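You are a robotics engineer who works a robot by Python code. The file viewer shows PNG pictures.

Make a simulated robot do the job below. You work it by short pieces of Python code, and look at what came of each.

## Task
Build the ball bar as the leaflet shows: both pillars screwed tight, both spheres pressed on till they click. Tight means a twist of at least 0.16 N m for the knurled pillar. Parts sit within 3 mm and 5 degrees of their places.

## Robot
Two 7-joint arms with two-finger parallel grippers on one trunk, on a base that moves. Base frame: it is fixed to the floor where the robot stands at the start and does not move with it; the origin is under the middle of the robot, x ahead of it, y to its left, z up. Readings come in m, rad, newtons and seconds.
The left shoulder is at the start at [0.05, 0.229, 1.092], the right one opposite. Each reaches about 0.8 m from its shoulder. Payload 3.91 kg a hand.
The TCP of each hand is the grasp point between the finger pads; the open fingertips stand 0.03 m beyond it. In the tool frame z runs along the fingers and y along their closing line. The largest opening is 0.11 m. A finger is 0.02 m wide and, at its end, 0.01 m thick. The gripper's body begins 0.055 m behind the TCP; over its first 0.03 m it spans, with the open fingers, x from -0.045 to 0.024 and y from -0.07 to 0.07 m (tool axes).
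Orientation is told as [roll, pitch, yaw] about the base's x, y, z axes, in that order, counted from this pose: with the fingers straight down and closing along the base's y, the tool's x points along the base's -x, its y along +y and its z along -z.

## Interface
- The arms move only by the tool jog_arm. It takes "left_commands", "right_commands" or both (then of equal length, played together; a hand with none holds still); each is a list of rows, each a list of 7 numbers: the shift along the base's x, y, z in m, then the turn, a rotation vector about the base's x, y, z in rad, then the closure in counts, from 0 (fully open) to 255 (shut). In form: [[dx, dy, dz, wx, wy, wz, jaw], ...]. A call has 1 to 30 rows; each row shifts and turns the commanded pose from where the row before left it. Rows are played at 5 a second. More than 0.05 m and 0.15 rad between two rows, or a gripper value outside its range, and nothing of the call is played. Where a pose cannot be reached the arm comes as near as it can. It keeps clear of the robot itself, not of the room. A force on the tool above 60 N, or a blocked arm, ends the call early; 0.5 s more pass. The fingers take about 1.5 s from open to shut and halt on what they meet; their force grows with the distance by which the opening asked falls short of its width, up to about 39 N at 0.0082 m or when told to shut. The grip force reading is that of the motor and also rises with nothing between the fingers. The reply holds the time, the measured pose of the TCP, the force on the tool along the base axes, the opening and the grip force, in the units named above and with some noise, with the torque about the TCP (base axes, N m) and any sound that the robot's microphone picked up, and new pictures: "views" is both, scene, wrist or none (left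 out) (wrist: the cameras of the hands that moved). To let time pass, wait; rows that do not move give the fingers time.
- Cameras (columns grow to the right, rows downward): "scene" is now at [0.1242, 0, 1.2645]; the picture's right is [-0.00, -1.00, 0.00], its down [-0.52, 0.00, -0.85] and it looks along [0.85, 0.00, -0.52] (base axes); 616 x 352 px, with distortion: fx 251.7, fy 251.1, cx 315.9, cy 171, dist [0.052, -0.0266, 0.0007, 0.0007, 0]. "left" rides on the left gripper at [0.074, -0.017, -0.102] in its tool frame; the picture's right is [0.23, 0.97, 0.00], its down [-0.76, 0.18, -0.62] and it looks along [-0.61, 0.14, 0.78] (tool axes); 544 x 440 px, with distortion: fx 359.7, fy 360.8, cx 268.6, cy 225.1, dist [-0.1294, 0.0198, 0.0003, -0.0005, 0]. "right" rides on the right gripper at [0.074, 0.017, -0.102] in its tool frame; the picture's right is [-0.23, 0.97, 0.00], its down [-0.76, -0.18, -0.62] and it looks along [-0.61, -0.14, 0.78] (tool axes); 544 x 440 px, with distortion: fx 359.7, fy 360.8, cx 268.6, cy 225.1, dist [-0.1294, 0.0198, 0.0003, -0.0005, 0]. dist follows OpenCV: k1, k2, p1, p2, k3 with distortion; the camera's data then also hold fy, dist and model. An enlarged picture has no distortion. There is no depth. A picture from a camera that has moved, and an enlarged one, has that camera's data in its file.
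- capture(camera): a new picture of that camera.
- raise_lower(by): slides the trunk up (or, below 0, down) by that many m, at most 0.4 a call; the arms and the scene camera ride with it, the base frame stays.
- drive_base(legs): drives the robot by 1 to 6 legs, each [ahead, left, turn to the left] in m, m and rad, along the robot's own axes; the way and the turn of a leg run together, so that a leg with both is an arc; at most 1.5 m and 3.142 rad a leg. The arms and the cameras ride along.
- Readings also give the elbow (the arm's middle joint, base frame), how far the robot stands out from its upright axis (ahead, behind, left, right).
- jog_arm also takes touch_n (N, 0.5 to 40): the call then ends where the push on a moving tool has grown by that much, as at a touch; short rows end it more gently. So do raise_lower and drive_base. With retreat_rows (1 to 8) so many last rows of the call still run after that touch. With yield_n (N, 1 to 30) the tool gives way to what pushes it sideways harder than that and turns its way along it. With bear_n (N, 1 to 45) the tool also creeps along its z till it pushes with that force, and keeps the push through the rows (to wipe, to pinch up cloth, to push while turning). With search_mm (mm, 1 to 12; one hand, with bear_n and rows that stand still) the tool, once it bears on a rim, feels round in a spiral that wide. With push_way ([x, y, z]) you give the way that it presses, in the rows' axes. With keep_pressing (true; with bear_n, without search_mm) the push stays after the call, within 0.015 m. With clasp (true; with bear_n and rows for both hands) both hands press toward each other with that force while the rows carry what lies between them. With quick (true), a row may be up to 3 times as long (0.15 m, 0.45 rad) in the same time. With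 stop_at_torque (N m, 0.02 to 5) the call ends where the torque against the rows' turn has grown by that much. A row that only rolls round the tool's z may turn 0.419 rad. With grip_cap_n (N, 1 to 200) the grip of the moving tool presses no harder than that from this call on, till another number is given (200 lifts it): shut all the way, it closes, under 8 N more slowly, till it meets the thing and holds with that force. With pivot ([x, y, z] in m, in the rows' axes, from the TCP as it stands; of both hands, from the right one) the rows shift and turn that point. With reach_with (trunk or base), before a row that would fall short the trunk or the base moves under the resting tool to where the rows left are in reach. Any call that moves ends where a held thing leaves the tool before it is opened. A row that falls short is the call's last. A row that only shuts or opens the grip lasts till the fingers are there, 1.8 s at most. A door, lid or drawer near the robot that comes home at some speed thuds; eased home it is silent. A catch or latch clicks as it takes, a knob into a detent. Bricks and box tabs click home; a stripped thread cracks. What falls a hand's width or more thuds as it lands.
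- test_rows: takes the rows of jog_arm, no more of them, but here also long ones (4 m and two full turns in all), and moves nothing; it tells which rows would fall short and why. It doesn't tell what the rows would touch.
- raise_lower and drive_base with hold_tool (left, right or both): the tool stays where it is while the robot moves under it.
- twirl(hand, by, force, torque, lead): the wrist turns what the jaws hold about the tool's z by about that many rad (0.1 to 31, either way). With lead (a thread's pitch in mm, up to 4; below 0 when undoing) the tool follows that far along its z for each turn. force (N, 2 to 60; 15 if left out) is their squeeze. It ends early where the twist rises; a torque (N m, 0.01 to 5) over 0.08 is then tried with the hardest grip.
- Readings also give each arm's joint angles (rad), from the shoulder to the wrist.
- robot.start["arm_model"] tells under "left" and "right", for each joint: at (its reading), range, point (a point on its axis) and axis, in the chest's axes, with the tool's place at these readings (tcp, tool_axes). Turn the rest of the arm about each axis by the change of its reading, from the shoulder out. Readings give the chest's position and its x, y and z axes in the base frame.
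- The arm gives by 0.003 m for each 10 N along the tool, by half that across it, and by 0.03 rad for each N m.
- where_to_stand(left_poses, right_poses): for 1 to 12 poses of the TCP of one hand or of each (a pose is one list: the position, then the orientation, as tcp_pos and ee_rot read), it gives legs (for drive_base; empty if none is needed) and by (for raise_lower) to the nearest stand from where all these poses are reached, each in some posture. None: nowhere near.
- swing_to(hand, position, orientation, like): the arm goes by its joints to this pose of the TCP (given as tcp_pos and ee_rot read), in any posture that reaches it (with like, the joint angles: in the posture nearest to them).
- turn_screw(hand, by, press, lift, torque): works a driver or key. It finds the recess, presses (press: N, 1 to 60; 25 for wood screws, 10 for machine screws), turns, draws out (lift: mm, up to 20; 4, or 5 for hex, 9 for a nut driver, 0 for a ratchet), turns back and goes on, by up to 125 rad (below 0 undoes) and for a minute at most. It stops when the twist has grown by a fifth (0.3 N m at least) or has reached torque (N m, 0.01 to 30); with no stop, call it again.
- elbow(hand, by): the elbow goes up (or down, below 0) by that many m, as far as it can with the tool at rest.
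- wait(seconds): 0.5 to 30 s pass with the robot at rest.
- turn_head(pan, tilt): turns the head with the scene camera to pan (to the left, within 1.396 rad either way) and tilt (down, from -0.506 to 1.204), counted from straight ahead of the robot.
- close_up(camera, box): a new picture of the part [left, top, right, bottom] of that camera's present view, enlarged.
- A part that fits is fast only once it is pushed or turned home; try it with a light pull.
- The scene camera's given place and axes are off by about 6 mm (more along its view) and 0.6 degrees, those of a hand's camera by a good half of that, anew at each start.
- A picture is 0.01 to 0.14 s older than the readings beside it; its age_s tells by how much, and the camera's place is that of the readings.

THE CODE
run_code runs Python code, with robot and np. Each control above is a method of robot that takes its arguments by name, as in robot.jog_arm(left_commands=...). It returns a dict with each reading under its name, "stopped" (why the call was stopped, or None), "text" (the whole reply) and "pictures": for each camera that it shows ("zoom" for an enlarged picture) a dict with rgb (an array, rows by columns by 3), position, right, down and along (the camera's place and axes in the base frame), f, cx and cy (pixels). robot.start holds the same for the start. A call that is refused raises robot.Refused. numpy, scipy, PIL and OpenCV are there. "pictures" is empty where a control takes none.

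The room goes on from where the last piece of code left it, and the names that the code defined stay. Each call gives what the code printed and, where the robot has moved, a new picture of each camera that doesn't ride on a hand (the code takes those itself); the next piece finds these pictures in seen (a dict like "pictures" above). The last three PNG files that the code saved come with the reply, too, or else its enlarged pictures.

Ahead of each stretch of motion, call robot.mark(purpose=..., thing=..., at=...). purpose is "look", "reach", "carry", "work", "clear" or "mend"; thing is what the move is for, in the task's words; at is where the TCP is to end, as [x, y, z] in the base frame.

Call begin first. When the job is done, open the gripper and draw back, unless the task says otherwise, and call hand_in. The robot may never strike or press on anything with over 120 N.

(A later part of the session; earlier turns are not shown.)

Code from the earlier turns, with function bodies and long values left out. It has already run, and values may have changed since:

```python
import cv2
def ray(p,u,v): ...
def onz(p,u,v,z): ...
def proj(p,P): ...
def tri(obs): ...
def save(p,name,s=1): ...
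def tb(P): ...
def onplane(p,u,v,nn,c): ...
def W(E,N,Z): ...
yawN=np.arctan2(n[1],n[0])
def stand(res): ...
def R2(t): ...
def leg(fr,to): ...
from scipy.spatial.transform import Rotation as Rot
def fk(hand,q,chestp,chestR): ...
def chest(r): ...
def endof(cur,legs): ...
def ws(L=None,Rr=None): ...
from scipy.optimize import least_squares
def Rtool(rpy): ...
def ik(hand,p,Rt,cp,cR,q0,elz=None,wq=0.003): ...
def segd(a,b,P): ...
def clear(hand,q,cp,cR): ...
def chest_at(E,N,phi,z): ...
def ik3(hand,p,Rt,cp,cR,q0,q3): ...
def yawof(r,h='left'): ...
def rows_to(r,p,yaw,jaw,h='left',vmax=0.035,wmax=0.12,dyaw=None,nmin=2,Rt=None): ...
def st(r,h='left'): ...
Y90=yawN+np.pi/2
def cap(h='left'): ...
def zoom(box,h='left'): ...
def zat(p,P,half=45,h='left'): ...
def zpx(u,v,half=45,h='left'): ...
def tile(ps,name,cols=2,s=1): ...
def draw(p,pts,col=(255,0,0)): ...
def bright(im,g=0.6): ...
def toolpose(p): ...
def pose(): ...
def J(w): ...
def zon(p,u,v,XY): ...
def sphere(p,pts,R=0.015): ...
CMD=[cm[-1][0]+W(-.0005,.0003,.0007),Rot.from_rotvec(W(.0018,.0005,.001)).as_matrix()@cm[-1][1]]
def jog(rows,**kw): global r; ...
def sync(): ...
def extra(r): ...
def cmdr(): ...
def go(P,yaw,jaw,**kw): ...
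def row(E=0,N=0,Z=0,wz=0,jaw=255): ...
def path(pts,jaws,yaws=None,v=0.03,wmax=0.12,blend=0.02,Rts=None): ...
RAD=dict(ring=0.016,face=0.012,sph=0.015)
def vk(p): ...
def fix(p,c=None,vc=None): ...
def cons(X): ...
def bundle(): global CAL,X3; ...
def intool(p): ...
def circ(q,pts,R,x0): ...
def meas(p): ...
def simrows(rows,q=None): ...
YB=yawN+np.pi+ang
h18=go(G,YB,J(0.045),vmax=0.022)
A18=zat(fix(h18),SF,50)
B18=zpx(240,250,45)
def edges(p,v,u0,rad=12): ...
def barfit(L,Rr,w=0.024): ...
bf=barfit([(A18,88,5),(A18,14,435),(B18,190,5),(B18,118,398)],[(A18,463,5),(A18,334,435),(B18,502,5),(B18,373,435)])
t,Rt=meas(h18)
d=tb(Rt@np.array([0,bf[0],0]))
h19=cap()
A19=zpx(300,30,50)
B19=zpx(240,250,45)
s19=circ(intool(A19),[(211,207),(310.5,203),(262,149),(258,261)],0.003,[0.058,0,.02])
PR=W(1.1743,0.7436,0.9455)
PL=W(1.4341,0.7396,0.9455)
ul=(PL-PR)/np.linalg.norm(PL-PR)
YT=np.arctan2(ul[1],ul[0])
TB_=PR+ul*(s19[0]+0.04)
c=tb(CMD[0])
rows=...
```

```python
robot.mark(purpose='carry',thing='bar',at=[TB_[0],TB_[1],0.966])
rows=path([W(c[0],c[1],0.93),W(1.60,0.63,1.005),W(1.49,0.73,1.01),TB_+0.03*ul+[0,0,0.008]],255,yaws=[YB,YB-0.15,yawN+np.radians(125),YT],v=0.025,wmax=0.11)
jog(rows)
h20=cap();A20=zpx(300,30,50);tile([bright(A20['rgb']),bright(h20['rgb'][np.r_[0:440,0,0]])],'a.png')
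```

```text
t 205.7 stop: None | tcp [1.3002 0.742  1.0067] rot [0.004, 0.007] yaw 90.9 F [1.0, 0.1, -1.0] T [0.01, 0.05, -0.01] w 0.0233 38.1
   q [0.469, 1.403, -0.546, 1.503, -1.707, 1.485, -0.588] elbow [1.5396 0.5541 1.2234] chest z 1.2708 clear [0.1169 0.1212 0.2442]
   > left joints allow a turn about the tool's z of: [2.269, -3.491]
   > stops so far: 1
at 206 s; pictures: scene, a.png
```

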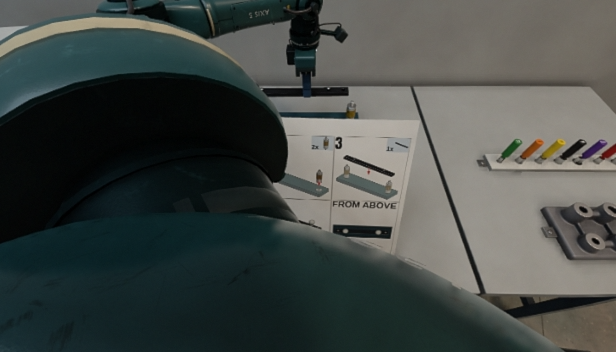

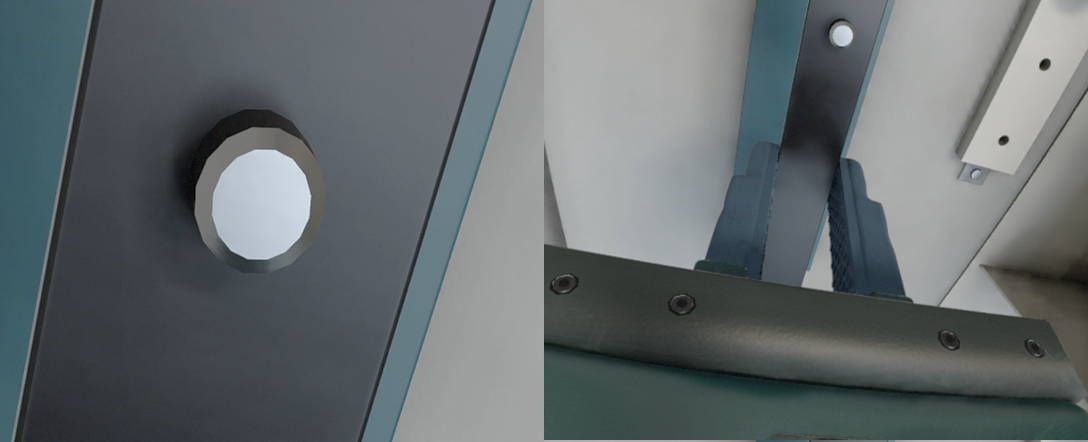

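```python
r=robot.elbow(hand='left',by=0.065);st(r)
hh=cap();t,Rt=meas(hh);print(tb(t),tb(CMD[0]),tb(Rt[:,2]))
CMD[0]=t;CMD[1]=Rot.from_matrix([Rt,CMD[1]]).mean().as_matrix()
h21=go([TB_[0],TB_[1],0.985],YT,255,vmax=0.012)
t,Rt=meas(h21);print('holes',tb(t+Rt@[0.0974,-0.0002,0.0345]),tb(t+Rt@[0.0974-.26,0,0.0345]),tb(PR),tb(PL))
sc=robot.capture(camera='scene')['pictures']['scene'];S21=zat(sc,PR,30,'scene');save(S21,'b.png',1.5)
A21=zat(fix(h21),X3['rackH']);B21=zpx(195,60);C21=zpx(345,60);D21=zpx(175,220)
def drawl(p,lines):
    im=bright(np.asarray(p['rgb'])).copy();q=fix(p)
    for a,b in lines:
        for s in np.linspace(0,1,60):
            c=proj(q,a+(b-a)*s)
            if abs(c).max()<2000: cv2.circle(im,(int(round(c[0])),int(round(c[1]))),1,(255,0,0),-1)
    return im
nl=np.array([ul[1],-ul[0],0]);dz=np.array([0,0,0.8705-0.9455])
Ls=[(PR+dz+s*0.04*nl,PL+dz+s*0.04*nl) for s in (-1,1)]
tile([draw(fix(A21),[X3['rackH']]),drawl(h21,Ls)[np.r_[0:440,0,0]],drawl(B21,Ls),drawl(C21,Ls)],'a.png')
```

```text
t 208.3 stop: None | tcp [1.3023 0.7417 1.0076] rot [0.002, 0.004] yaw 90.8 F [0.3, -0.1, -1.1] T [-0.02, 0.06, 0.01] w 0.0233 39.3
   q [1.333, 1.471, -1.553, 1.499, -1.576, 1.349, -0.578] elbow [1.5309 0.5622 1.2637] chest z 1.2751 clear [0.1526 0.1605 0.2451]
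[1.302  0.7419 1.0075] [1.3017 0.7416 1.008 ] [-0.0035 -0.0022 -1.    ]
t 209.5 stop: None | tcp [1.2709 0.7423 0.9854] rot [0.002, 0.003] yaw 90.8 F [0.1, -0.2, -1.6] T [-0.04, 0.04, -0.01] w 0.0233 38.6
   q [1.3, 1.372, -1.564, 1.438, -1.587, 1.307, -0.539] elbow [1.5056 0.5735 1.2561] chest z 1.2751 clear [0.1452 0.1558 0.2468]
   > left joints allow a turn about the tool's z of: [2.443, -3.491]
   > stops so far: 1
   cam-pose [1.2706 0.7429 0.9846] cmd [1.2717 0.7421 0.985 ]
holes [1.1733 0.7443 0.9507] [1.4333 0.74   0.9502] [1.1743 0.7436 0.9455] [1.4341 0.7396 0.9455]
at 209 s; pictures: scene, b.png, a.png
```

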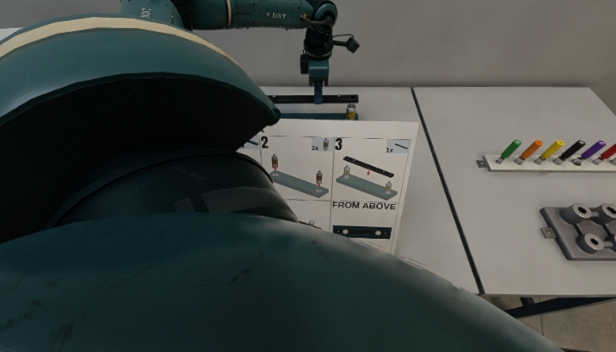

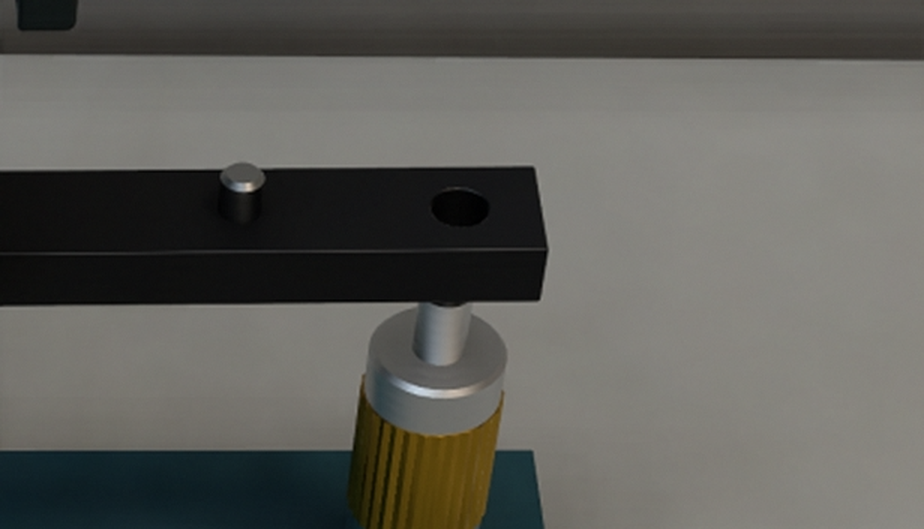

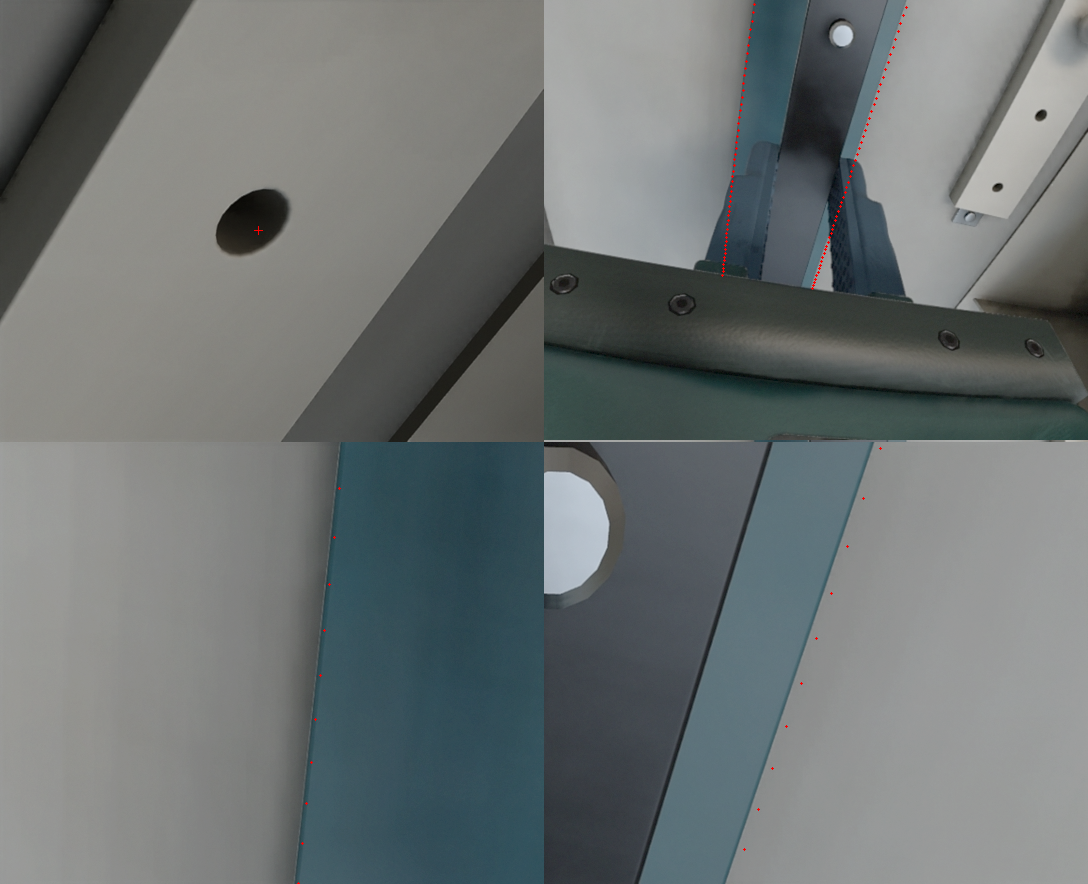

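```python
jog([row(E=0.0005,Z=-0.002)]+[row(Z=-0.0015)]*15,touch_n=3)
h22=cap();A22=zpx(300,30,50);print(tb(toolpose(h22)[0]))
sc=robot.capture(camera='scene')['pictures']['scene'];S22=zat(sc,PR,30,'scene');save(S22,'b.png',1.5);tile([bright(A22['rgb'])],'a.png',cols=1)
```

```text
t 211.1 stop: stopped in row 6 (left hand): the force on the tool changed by as much as was asked; the commanded pose now lies on the row's line, as far along as the tool got | tcp [1.2708 0.7426 0.9785] rot [0.004, 0.008] yaw 90.8 F [-0.2, 0.2, -1.5] T [0.01, 0.0, -0.05] w 0.0233 39.2
   q [1.286, 1.37, -1.567, 1.431, -1.583, 1.286, -0.548] elbow [1.5068 0.5727 1.2522] chest z 1.2751 clear [0.1442 0.1545 0.247 ]
   > left joints allow a turn about the tool's z of: [2.443, -3.491]
   > stops so far: 1
   > stopped in row 6 (left hand): the force on the tool changed by as much as was asked; the commanded pose now lies on the row's line, as far along as the tool got
[1.2716 0.7421 0.9782]
at 211 s; pictures: scene, b.png, a.png
```

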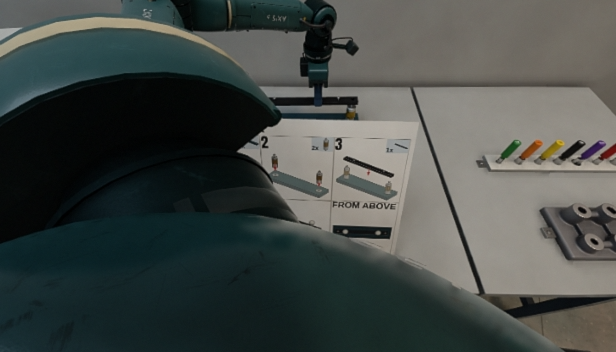

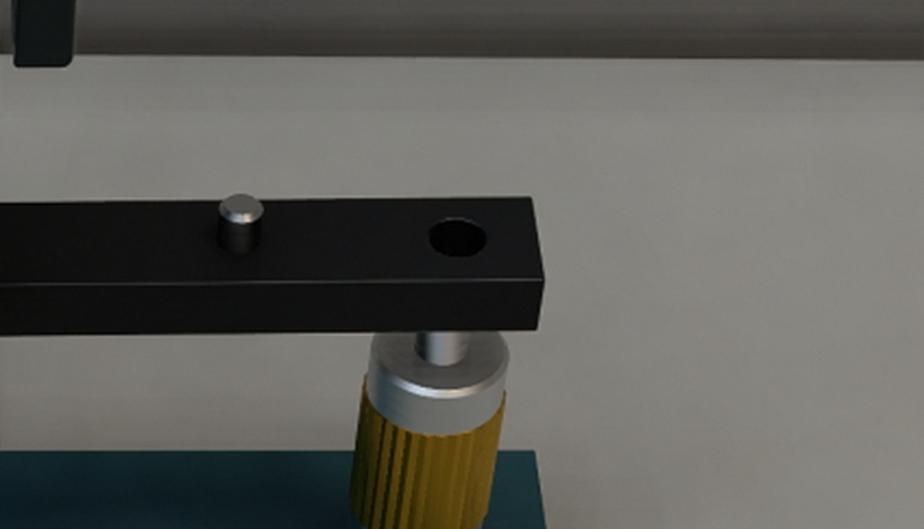

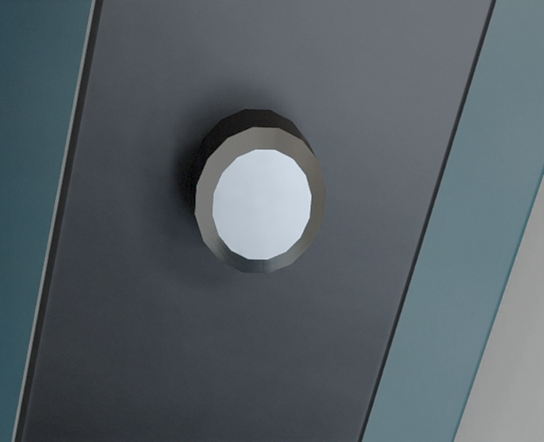

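```python
hc=onz(S22,458/1.5,237/1.5,0.9784-0.0221+0.0005);pc=onz(S22,440/1.5,352/1.5,0.931);print(tb(hc-pc))
hc=onz(S21,460/1.5,207/1.5,0.985-0.0221);pc=onz(S21,438/1.5,350/1.5,0.931);print(tb(hc-pc))
B22=zpx(200,40);C22=zpx(345,40);D22=zpx(185,160);E22=zpx(278,255);F22=zat(fix(h22),X3['rackH'])
tile([drawl(p,Ls) for p in (B22,C22,D22,E22)]+[draw(fix(F22),[X3['rackH']])],'a.png')
```

```text
[-0.0004  0.0006  0.0258]
[-0.0004  0.0007  0.0319]
at 211 s; pictures: a.png
```

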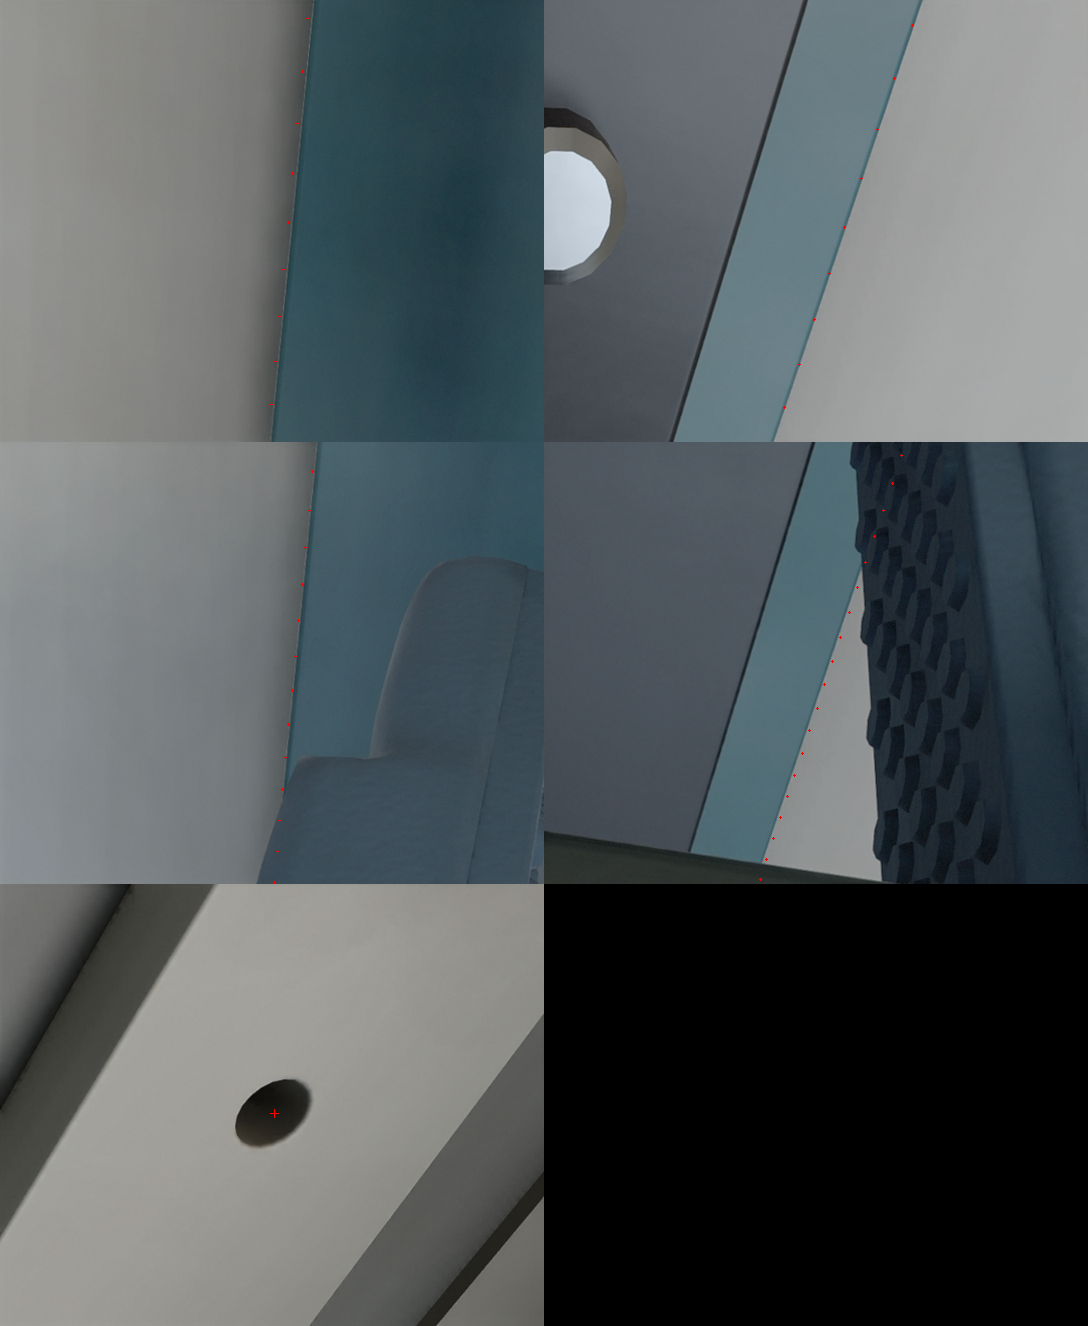

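```python
bb=barfit([(B22,313,5),(B22,271,435),(D22,317,5),(D22,285,350)],[(C22,376,5),(C22,231,435),(E22,217,418),(E22,317,123)],w=0.08);print('base',bb)
br=barfit([(A22,88,5),(A22,14,435)],[(C22,263,5),(C22,133,435),(E22,270,5),(E22,149,408)]);print('bar',br)
for p,u,v in [(A22,88,5),(A22,14,435),(C22,263,5),(C22,133,435),(E22,270,5),(E22,149,408)]: print(onz(intool(p),u,v,0.0228))
t,Rt=meas(h22);up=Rt.T@np.array([0,0,1.]);print(up)
for x in (0.0974,-0.1626): print('pin top in tool',np.array([x,bb[0]+bb[2]*x,bb[1]+bb[3]*x])+0.075*up)
```

```text
base [-0.0002  0.1088 -0.0015 -0.0007]
bar [ 0.0004  0.0256 -0.0143 -0.0573]
[ 0.0642 -0.0125  0.0228]
[ 0.0385 -0.0122  0.0228]
[0.0692 0.0116 0.0228]
[0.0455 0.0117 0.0228]
[-0.0179  0.0118  0.0228]
[-0.0625  0.012   0.0228]
[ 0.0073  0.0034 -1.    ]
pin top in tool [ 0.0979 -0.      0.0338]
pin top in tool [-0.1621  0.0003  0.034 ]
at 211 s; pictures: none, as the robot has not moved
```

```python
w=W(-0.004,0.002,0)
jog([list(map(float,np.r_[W(0.0003,-0.0005,-0.0005),w]))+[255]]+[row(Z=-0.0015)]*12,touch_n=8)
h23=cap();A23=zpx(300,30,50);print(tb(toolpose(h23)[0]))
sc=robot.capture(camera='scene')['pictures']['scene'];S23=zat(sc,PR,30,'scene');save(S23,'b.png',1.5);tile([bright(A23['rgb'])],'a.png',cols=1)
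```

```text
t 214.2 stop: stopped in row 13 (left hand): the force on the tool changed by as much as was asked; the commanded pose now lies on the row's line, as far along as the tool got | tcp [1.2705 0.742  0.9665] rot [-0.005, -0.004] yaw 90.7 F [0.1, -1.5, 0.0] T [0.04, -0.02, -0.25] w 0.0233 39.9
   q [1.262, 1.358, -1.574, 1.424, -1.599, 1.258, -0.538] elbow [1.5039 0.5723 1.2464] chest z 1.275 clear [0.1417 0.1522 0.2456]
   > left joints allow a turn about the tool's z of: [2.443, -3.491]
   > stops so far: 1
   > stopped in row 13 (left hand): the force on the tool changed by as much as was asked; the commanded pose now lies on the row's line, as far along as the tool got
[1.2718 0.7418 0.9663]
at 214 s; pictures: scene, b.png, a.png
```

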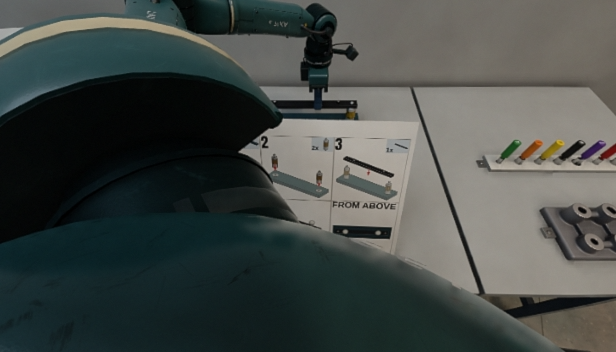

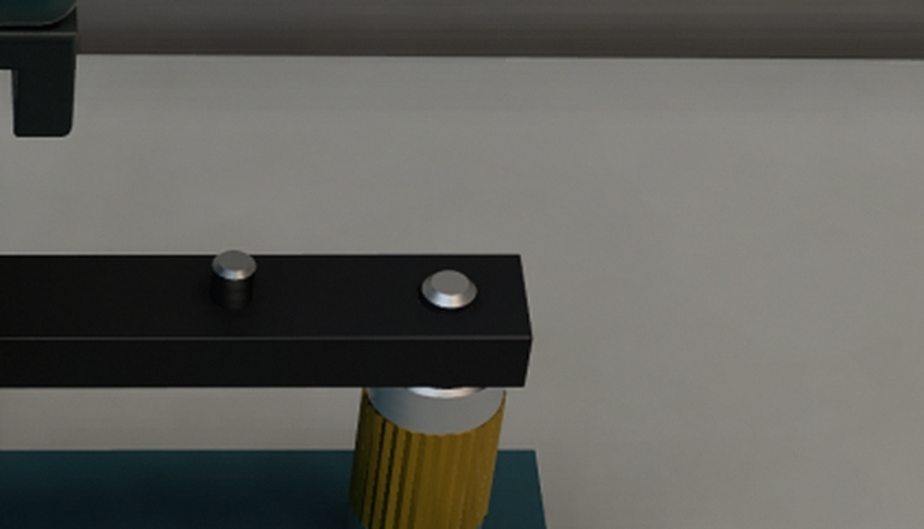

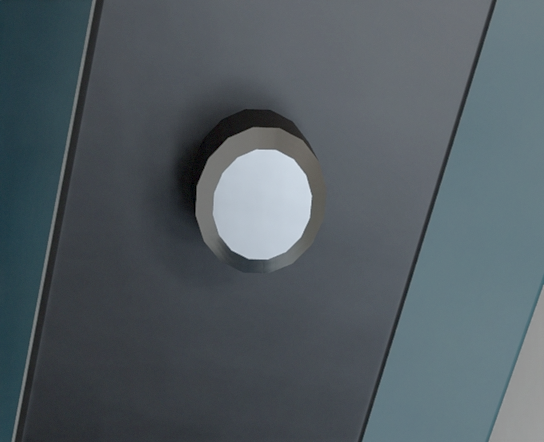

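```python
CMD[0],CMD[1]=meas(h23)
robot.mark(purpose='clear',thing='bar',at=list(CMD[0]+[0,0,0.03]))
jog([row(jaw=J(0.052))])
h24=cap();A24=zpx(300,30,50)
robot.mark(purpose='reach',thing='first sphere',at=list(W(1.18,0.5868,0.903)))
c=tb(CMD[0])
rows=path([W(c[0],c[1],1.005),W(1.24,0.69,1.005),W(1.18,0.5868,0.965)],J(0.052),v=0.025,blend=0.015)
jog(rows)
h25=cap();A25=zat(fix(h25),X3['sphL'],50);print(tb(toolpose(h25)[0]))
tile([bright(A24['rgb']),draw(fix(A25),[X3['sphL']]),h25['rgb'][np.r_[0:440,0,0]]],'a.png')
```

```text
t 215.0 stop: None | tcp [1.2715 0.7412 0.9664] rot [-0.005, -0.004] yaw 90.7 F [0.8, -0.1, -0.2] T [0.01, -0.04, -0.02] w 0.0519 0.0
   q [1.262, 1.36, -1.574, 1.429, -1.599, 1.258, -0.534] elbow [1.5039 0.5723 1.2464] chest z 1.2751 clear [0.142  0.1523 0.2446]
   > left_mean force: [0.43, -0.14, 0.27]
   > left joints allow a turn about the tool's z of: [2.443, -3.491]
   > stops so far: 1
t 217.6 stop: None | tcp [1.1796 0.5853 0.9644] rot [0.004, 0.004] yaw 90.3 F [-0.3, 0.3, -0.1] T [0.0, 0.02, 0.01] w 0.0519 0.2
   q [1.255, 1.241, -1.588, 1.892, -1.77, 1.3, 0.059] elbow [1.4694 0.5842 1.2401] chest z 1.2752 clear [0.1337 0.1039 0.0948]
   > left joints allow a turn about the tool's z of: [2.967, -2.967]
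   > stops so far: 1
[1.1802 0.5862 0.9652]
at 218 s; pictures: scene, a.png
```

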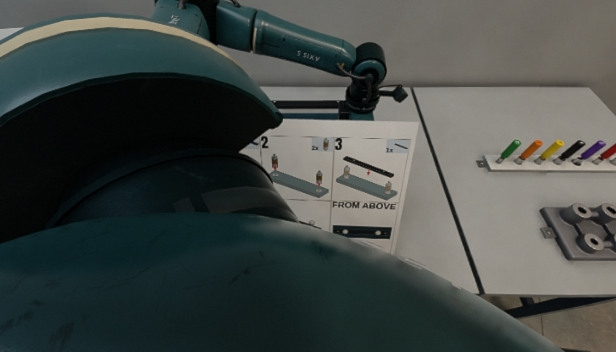

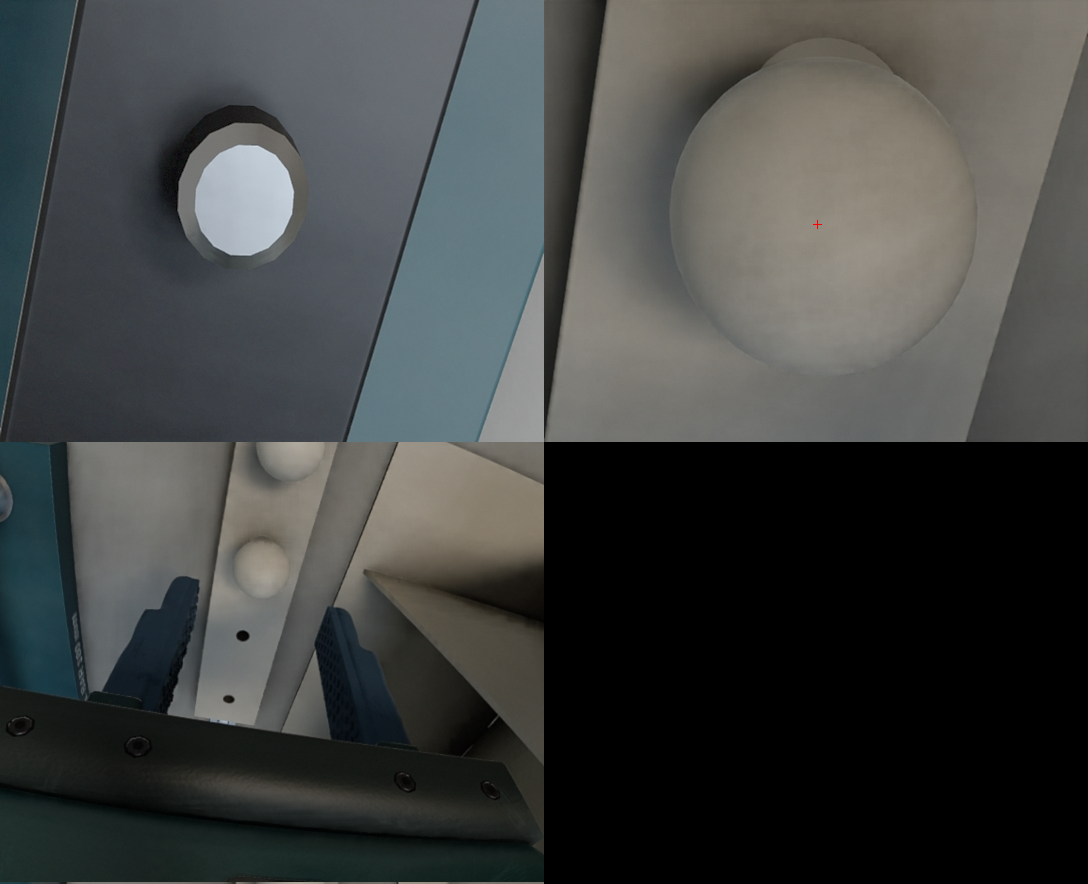

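```python
def sph_tool(p,pts):
    X=sphere(p,pts,RAD['sph']);t,Rt=fix(p)['tool'];return Rt.T@(X-t)
s=sph_tool(A25,[(670-544,217),(978-544,215),(826-544,56),(822-544,376)]);t,Rt=meas(h25);print(s,tb(t+Rt@s))
d=Rt@s;tg_=CMD[0]+d;tg_[2]=0.903
CMD[1]=Rot.from_matrix([Rt,CMD[1]]).mean().as_matrix()
h26=go(tg_,Y90,J(0.044),vmax=0.02)
A26=zpx(262,180,60);tile([bright(A26['rgb'],0.8)],'a.png',cols=1)
```

```text
[ 0.0009 -0.0003  0.0733] [1.1787 0.5858 0.8916]
t 218.8 stop: None | tcp [1.1786 0.5856 0.9037] rot [0.004, 0.004] yaw 90.3 F [-0.2, 0.5, -0.8] T [-0.02, -0.02, 0.02] w 0.0444 0.0
   q [1.141, 1.171, -1.628, 1.789, -1.845, 1.164, 0.059] elbow [1.4544 0.5829 1.2162] chest z 1.2752 clear [0.1167 0.0957 0.097 ]
   > left joints allow a turn about the tool's z of: [2.967, -2.967]
   > stops so far: 1
   cam-pose [1.1787 0.5857 0.9024] cmd [1.1788 0.5868 0.903 ]
at 219 s; pictures: scene, a.png
```

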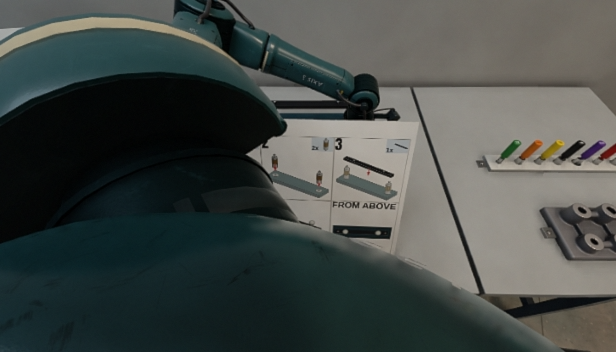

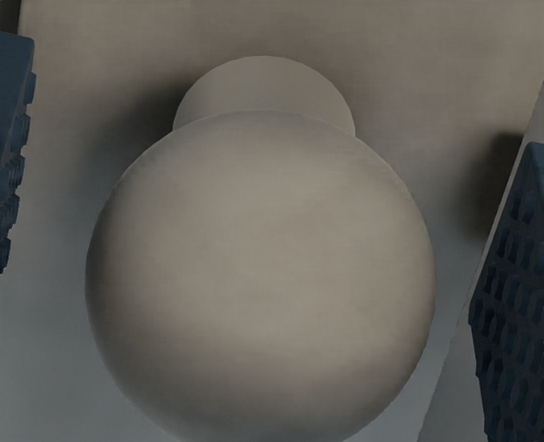

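```python
s=sph_tool(A26,[(85,283),(436,283),(261,110)]);print(s)
print('collar',circ(intool(A26),[(173,128),(355,130),(264,55)],0.009,[0,0,.04]))
t,Rt=meas(h26);d=Rt@np.array([s[0],s[1],0])
jog([list(map(float,d))+[0,0,0,J(0.038)],row()])
A27=zpx(262,180,60)
SR=PR+0.04*ul;SL=PL-0.04*ul;SR[2]=SL[2]=0.9515
if 0.026<r['left_gripper_width']<0.032:
    robot.mark(purpose='carry',thing='first sphere',at=[SL[0],SL[1],0.982])
    c=tb(CMD[0])
    rows=path([W(c[0],c[1],0.96),W(c[0]+0.04,c[1]+0.04,1.03),[SL[0],SL[1],1.03]],255,v=0.025)
    jog(rows)
h28=cap();A28=zpx(262,180,60);B28=zat(fix(h28),SL,45);print(tb(toolpose(h28)[0]))
tile([bright(A27['rgb'],0.8),bright(A28['rgb'],0.8),bright(draw(fix(B28),[SL]),0.8),bright(h28['rgb'][np.r_[0:440,0,0]],0.8)],'a.png')
```

```text
[-0.0003 -0.      0.0127]
collar [-0.0004 -0.0001  0.0391]
t 219.5 stop: None | tcp [1.1785 0.5855 0.9035] rot [0.002, 0.004] yaw 90.3 F [0.3, 0.0, -0.5] T [0.01, 0.0, 0.02] w 0.0283 39.0
   q [1.14, 1.171, -1.628, 1.789, -1.847, 1.164, 0.059] elbow [1.4544 0.5829 1.2162] chest z 1.2752 clear [0.1166 0.0956 0.097 ]
   > left joints allow a turn about the tool's z of: [2.967, -2.967]
   > stops so far: 1
t 223.1 stop: None | tcp [1.3957 0.7405 1.0316] rot [-0.007, 0.0] yaw 90.2 F [0.1, 0.0, 0.2] T [-0.03, 0.02, -0.01] w 0.0283 38.8
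   q [1.285, 1.714, -1.492, 1.578, -1.536, 1.365, -0.757] elbow [1.5954 0.5217 1.2807] chest z 1.2723 clear [0.1716 0.1728 0.2389]
   > left joints allow a turn about the tool's z of: [2.094, -3.665]
   > stops so far: 1
[1.3955 0.74   1.0315]
at 223 s; pictures: scene, a.png
```

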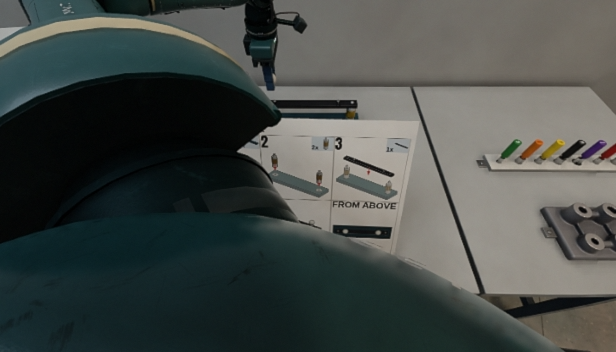

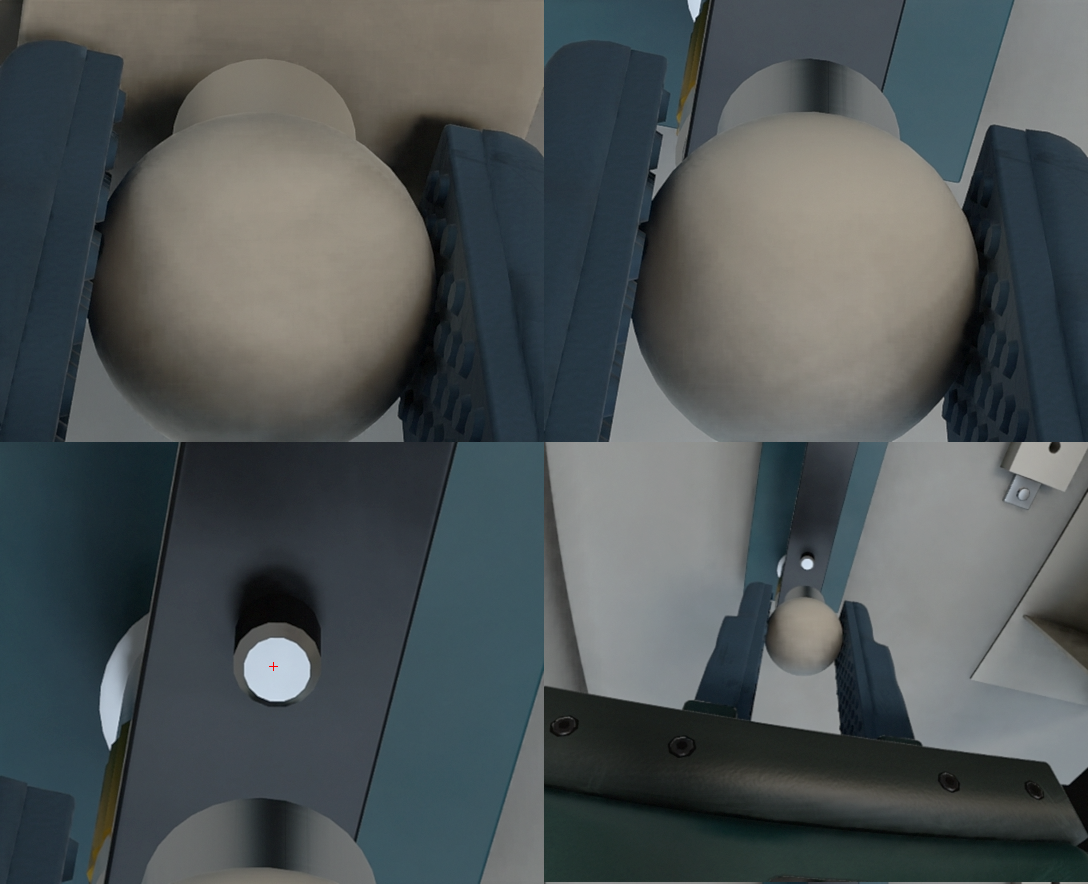

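```python
col=circ(intool(A28),[(717-544,131),(899-544,133),(808-544,58)],0.009,[0,0,.04]);print('collar',col)
t,Rt=toolpose(h28);stud=onz(fix(B28),277,669-442,0.9512);print(tb(stud),Rt.T@(stud-t),circ(intool(B28),[(244,227),(310,227),(277,195),(277,260)],0.003,[0,0,.08]))
d=stud-(t+Rt@col);print(tb(d))
tg_=CMD[0]+d;tg_[2]=1.014
h29=go(tg_,Y90,255,vmax=0.01)
B29=zat(fix(h29),SL,45);tile([bright(draw(fix(B29),[stud]),0.8)],'a.png',cols=1)
```

```text
collar [-0.0006 -0.0001  0.0389]
[1.3944 0.7398 0.9512] [0.0012 0.0006 0.0803] [0.0016 0.0005 0.0792]
[-0.0018 -0.0005 -0.0414]
t 224.1 stop: None | tcp [1.3928 0.7384 1.0147] rot [-0.007, 0.0] yaw 90.2 F [0.0, 0.1, 0.1] T [0.0, 0.0, -0.04] w 0.0283 39.3
   q [1.258, 1.696, -1.518, 1.571, -1.536, 1.311, -0.749] elbow [1.5886 0.5251 1.2813] chest z 1.2723 clear [0.1693 0.1688 0.2381]
   > left joints allow a turn about the tool's z of: [2.094, -3.665]
   > stops so far: 1
   cam-pose [1.3931 0.7395 1.0148] cmd [1.3923 0.7397 1.014 ]
at 224 s; pictures: scene, a.png
```

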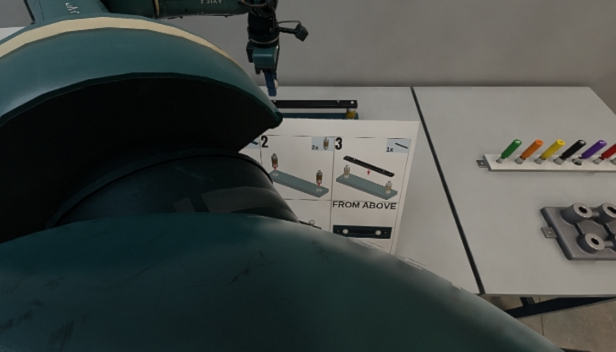

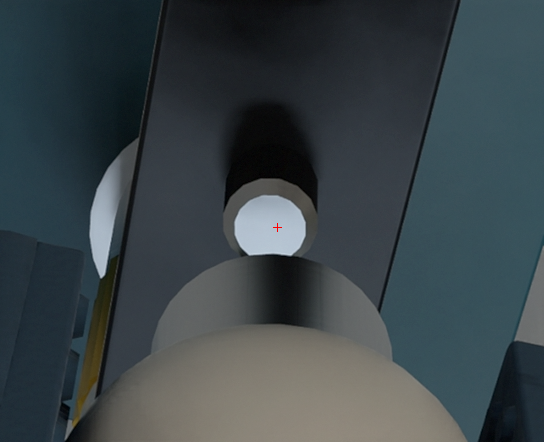

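```python
t,Rt=toolpose(h29);stud=onz(fix(B29),270,229,0.9512);d=tb(stud-(t+Rt@col));print(tb(stud),d)
jog([row(d[0]/2,d[1]/2,-0.005)]*2+[row(Z=-0.005)]*2+[row(Z=-0.0015)]*10,touch_n=6)
h30=cap();A30=zpx(262,150,60);print(tb(toolpose(h30)[0]));tile([bright(A30['rgb'],0.7)],'a.png',cols=1)
```

```text
[1.3947 0.7403 0.9512] [ 0.0009  0.0005 -0.0247]
t 227.6 stop: stopped in row 14 (left hand): the force on the tool changed by as much as was asked; the commanded pose now lies on the row's line, as far along as the tool got | tcp [1.393  0.7396 0.9818] rot [-0.007, 0.002] yaw 90.2 F [0.0, 0.1, -0.6] T [0.0, 0.08, 0.02] w 0.0283 38.1
   q [1.204, 1.667, -1.567, 1.538, -1.527, 1.208, -0.756] elbow [1.5837 0.53   1.2773] chest z 1.2722 clear [0.1654 0.1617 0.2384]
   > left joints allow a turn about the tool's z of: [2.094, -3.665]
   > heard: snap
   > stops so far: 1
   > stopped in row 14 (left hand): the force on the tool changed by as much as was asked; the commanded pose now lies on the row's line, as far along as the tool got
[1.3941 0.739  0.9818]
at 228 s; pictures: scene, a.png
```

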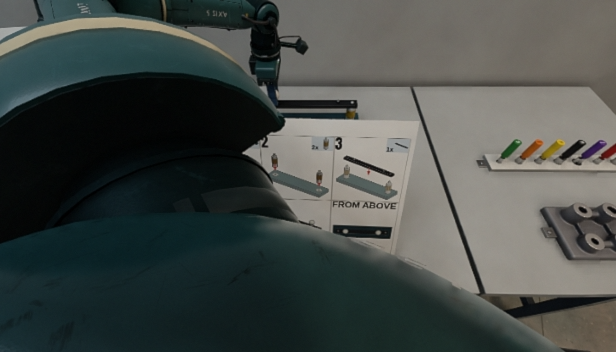

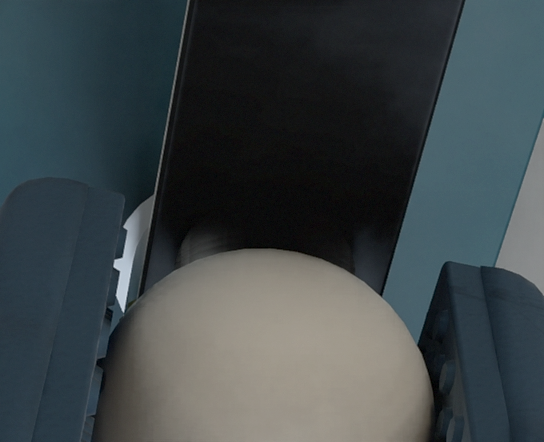

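```python
robot.mark(purpose='work',thing='first sphere',at=[SL[0],SL[1],0.982])
jog([row(Z=-0.0015)]*2+[row()]*2)
A31=zpx(275,50,60)
jog([row(Z=0.0018)]*3,touch_n=25)
A32=zpx(275,50,60);B32=zpx(262,150,60)
tile([bright(p['rgb'],0.6) for p in (A31,A32,A30,B32)],'a.png')
```

```text
t 228.5 stop: None | tcp [1.3928 0.7395 0.9818] rot [-0.007, 0.0] yaw 90.3 F [2.0, 1.8, 7.2] T [0.08, 0.05, -0.01] w 0.0283 38.8
   q [1.203, 1.663, -1.566, 1.534, -1.527, 1.208, -0.756] elbow [1.5837 0.5347 1.2776] chest z 1.2728 clear [0.1659 0.1619 0.2382]
   > left_mean force: [2.52, 1.12, 6.53]
   > left joints allow a turn about the tool's z of: [2.094, -3.665]
   > stops so far: 1
t 229.5 stop: None | tcp [1.3939 0.7399 0.9824] rot [-0.005, -0.005] yaw 90.2 F [-0.2, 0.0, -2.7] T [0.03, -0.07, 0.0] w 0.0283 38.8
   q [1.203, 1.667, -1.562, 1.541, -1.531, 1.215, -0.75] elbow [1.5854 0.5312 1.279 ] chest z 1.2734 clear [0.1666 0.1624 0.237 ]
   > left joints allow a turn about the tool's z of: [2.094, -3.665]
   > stops so far: 1
at 229 s; pictures: scene, a.png
```

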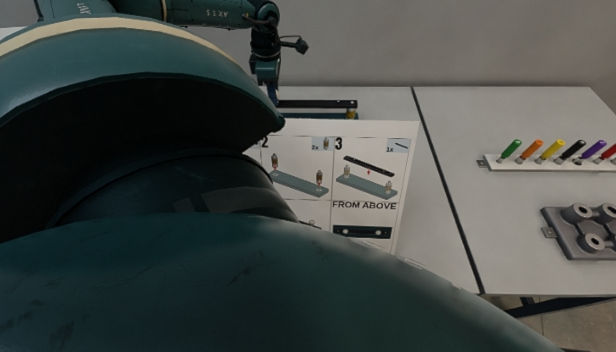

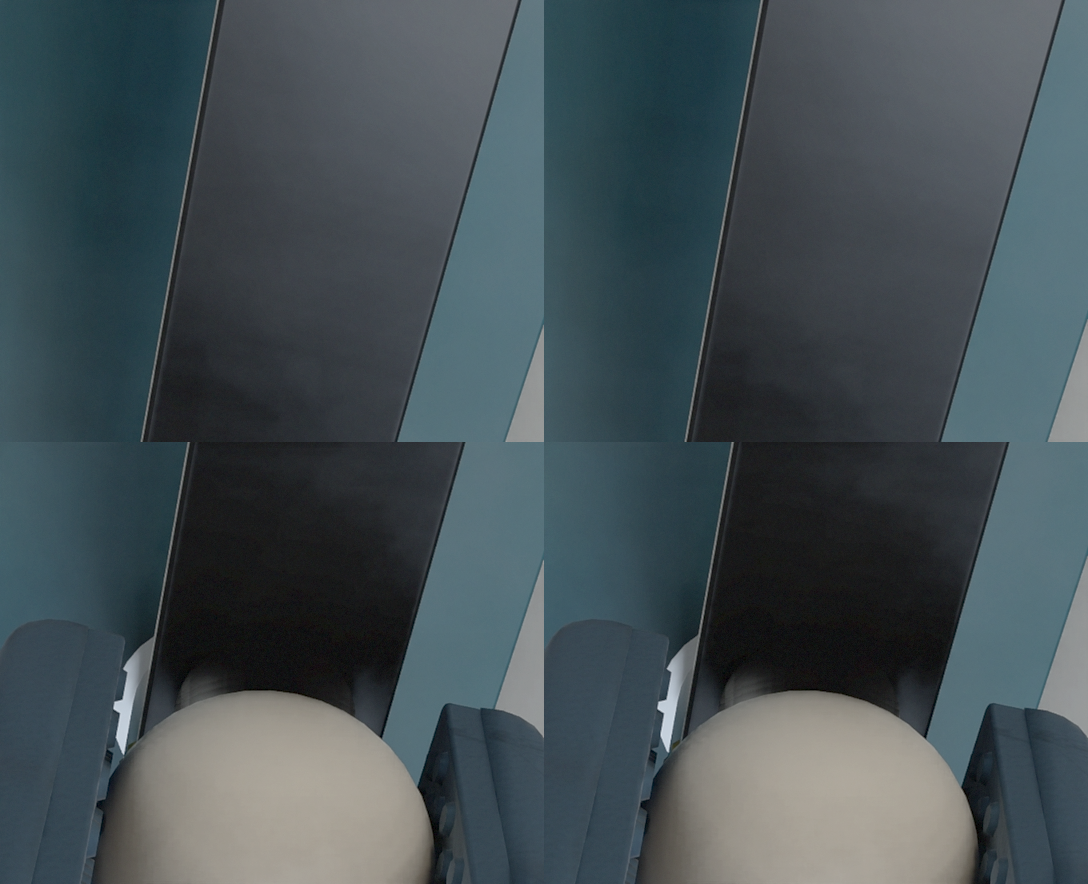

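```python
robot.mark(purpose='clear',thing='first sphere',at=[SL[0],SL[1],1.03])
jog([row(Z=-0.0018),row(jaw=J(0.052))])
h33=cap();CMD[0],CMD[1]=meas(h33)
robot.mark(purpose='reach',thing='second sphere',at=list(W(1.1195,0.587,0.903)))
c=tb(CMD[0])
rows=path([W(c[0],c[1],1.04),W(1.32,0.69,1.035),W(1.1195,0.587,0.965)],J(0.052),v=0.027,blend=0.015)
simrows(rows[:1]);jog(rows)
h34=cap();A34=zat(fix(h34),X3['sphR'],50);print(tb(toolpose(h34)[0]))
tile([draw(fix(A34),[X3['sphR']]),h34['rgb'][np.r_[0:440,0,0]]],'a.png')
```

```text
t 230.3 stop: None | tcp [1.394  0.7411 0.9831] rot [-0.005, 0.005] yaw 90.2 F [0.7, 0.1, 0.2] T [-0.01, -0.01, -0.05] w 0.0526 0.1
   q [1.201, 1.669, -1.564, 1.539, -1.522, 1.204, -0.757] elbow [1.5807 0.5298 1.2744] chest z 1.2735 clear [0.1671 0.1625 0.2371]
   > left joints allow a turn about the tool's z of: [2.094, -3.665]
   > stops so far: 1
[1.393 0.739 0.994] [ 1.21  1.68 -1.54  1.55 -1.52  1.24 -0.76] 0.0 [0.169 0.165 0.237]
t 233.9 stop: None | tcp [1.1187 0.5857 0.9655] rot [0.004, -0.008] yaw 89.8 F [-0.2, -0.1, -0.6] T [-0.01, 0.02, 0.03] w 0.0526 0.0
   q [1.23, 1.038, -1.497, 1.726, -1.773, 1.388, 0.073] elbow [1.4135 0.5889 1.2135] chest z 1.2732 clear [0.1173 0.1047 0.0955]
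   > left joints allow a turn about the tool's z of: [2.967, -2.967]
   > stops so far: 1
[1.1184 0.5842 0.9653]
at 234 s; pictures: scene, a.png
```

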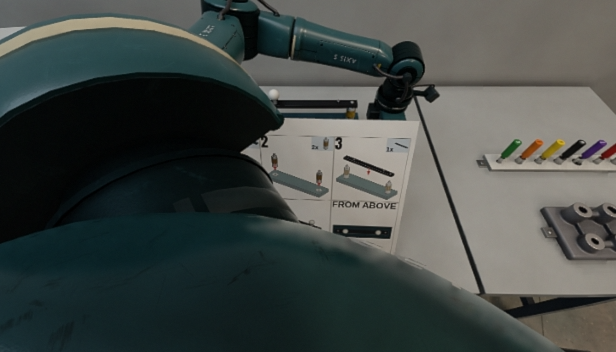

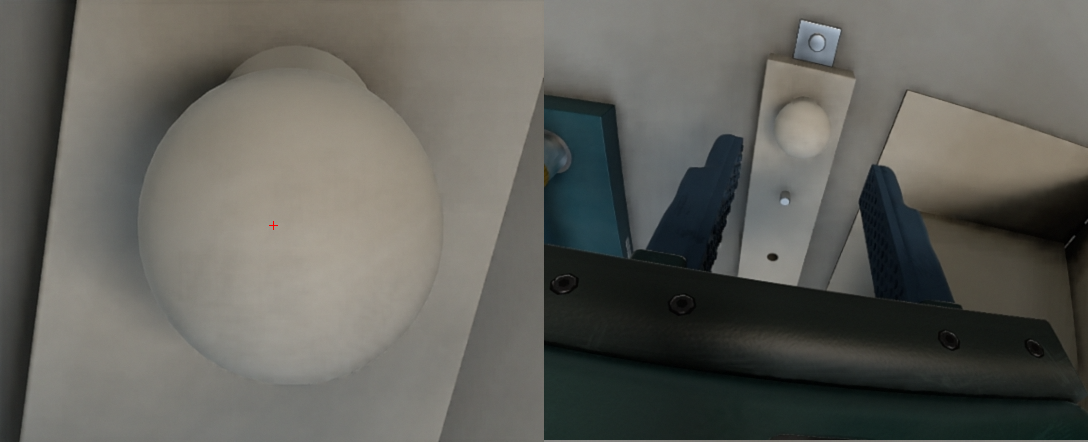

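```python
s=sph_tool(A34,[(138,226),(444,226),(293,67),(290,385)]);t,Rt=meas(h34);SP=t+Rt@s;print(s,tb(SP))
r=robot.elbow(hand='left',by=0.04);st(r)
CMD[0],Rt=meas(cap());CMD[1]=Rot.from_matrix([Rt,Rt,CMD[1]]).mean().as_matrix()
h35=go([SP[0],SP[1],0.903],Y90,J(0.044),vmax=0.02)
A35=zpx(262,180,60);tile([bright(A35['rgb'],0.8)],'a.png',cols=1)
```

```text
[-0.0008 -0.0014  0.0734] [1.12   0.5861 0.892 ]
t 235.0 stop: None | tcp [1.1188 0.5857 0.9659] rot [0.0, -0.002] yaw 89.6 F [0.0, 0.2, -0.5] T [-0.01, 0.02, -0.03] w 0.0526 0.1
   q [1.504, 1.03, -1.845, 1.733, -1.658, 1.255, 0.093] elbow [1.3995 0.5911 1.2496] chest z 1.2688 clear [0.1435 0.1059 0.0969]
t 236.2 stop: None | tcp [1.1208 0.589  0.9016] rot [0.004, 0.002] yaw 90.2 F [-0.2, -0.2, 0.2] T [0.01, 0.0, -0.01] w 0.0444 0.1
   q [1.368, 0.976, -1.871, 1.63, -1.723, 1.114, 0.086] elbow [1.3884 0.5904 1.2271] chest z 1.2688 clear [0.1236 0.1013 0.1025]
   > left joints allow a turn about the tool's z of: [2.967, -2.967]
   > stops so far: 1
   cam-pose [1.1207 0.5875 0.9001] cmd [1.12   0.5861 0.903 ]
at 236 s; pictures: scene, a.png
```

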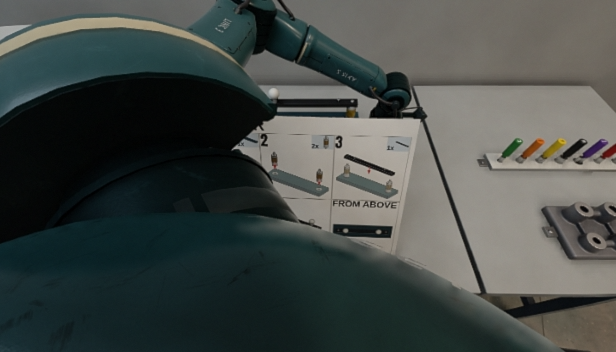

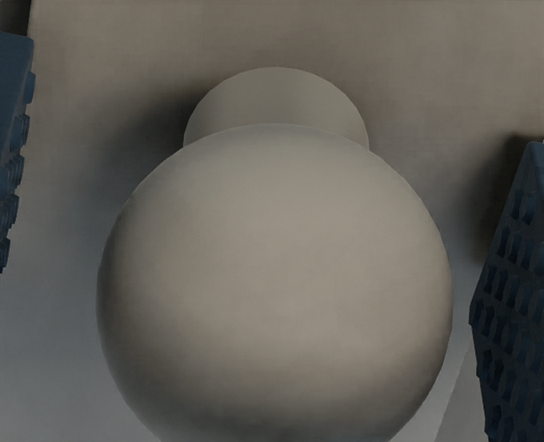

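```python
s=sph_tool(A35,[(96,300),(453,300),(275,123)]);print(s)
t,Rt=meas(h35);CMD[0]=t;d=Rt@np.array([s[0],s[1],0])
jog([list(map(float,d))+[0,0,0,J(0.038)],row()])
A36=zpx(262,180,60)
if 0.026<r['left_gripper_width']<0.032:
    robot.mark(purpose='carry',thing='second sphere',at=[SR[0],SR[1],0.980])
    c=tb(CMD[0])
    rows=path([W(c[0],c[1],0.96),W(c[0]+0.025,c[1]+0.04,1.022),[SR[0],SR[1],1.016]],255,v=0.025)
    jog(rows)
h37=cap();A37=zpx(262,180,60);B37=zat(fix(h37),SR,45);print(tb(toolpose(h37)[0]))
tile([bright(A36['rgb'],0.8),bright(A37['rgb'],0.8),bright(draw(fix(B37),[SR]),0.8),bright(h37['rgb'][np.r_[0:440,0,0]],0.8)],'a.png')
```

```text
[0.0003 0.0011 0.0099]
t 236.9 stop: None | tcp [1.1191 0.586  0.9025] rot [0.004, 0.002] yaw 90.2 F [1.0, 0.6, 0.0] T [-0.04, -0.01, -0.02] w 0.0287 38.7
   q [1.37, 0.976, -1.871, 1.635, -1.726, 1.114, 0.093] elbow [1.3884 0.5904 1.2271] chest z 1.2688 clear [0.1239 0.1001 0.101 ]
   > left joints allow a turn about the tool's z of: [2.967, -2.967]
   > stops so far: 1
t 239.8 stop: None | tcp [1.2151 0.7414 1.0153] rot [0.005, 0.002] yaw 90.2 F [-0.3, 0.5, 0.0] T [0.02, 0.06, -0.03] w 0.0287 38.5
   q [1.557, 1.241, -1.754, 1.379, -1.532, 1.377, -0.487] elbow [1.4676 0.5873 1.2614] chest z 1.2686 clear [0.1517 0.1711 0.2479]
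   > left joints allow a turn about the tool's z of: [2.443, -3.491]
   > stops so far: 1
[1.2146 0.7409 1.0153]
at 240 s; pictures: scene, a.png
```

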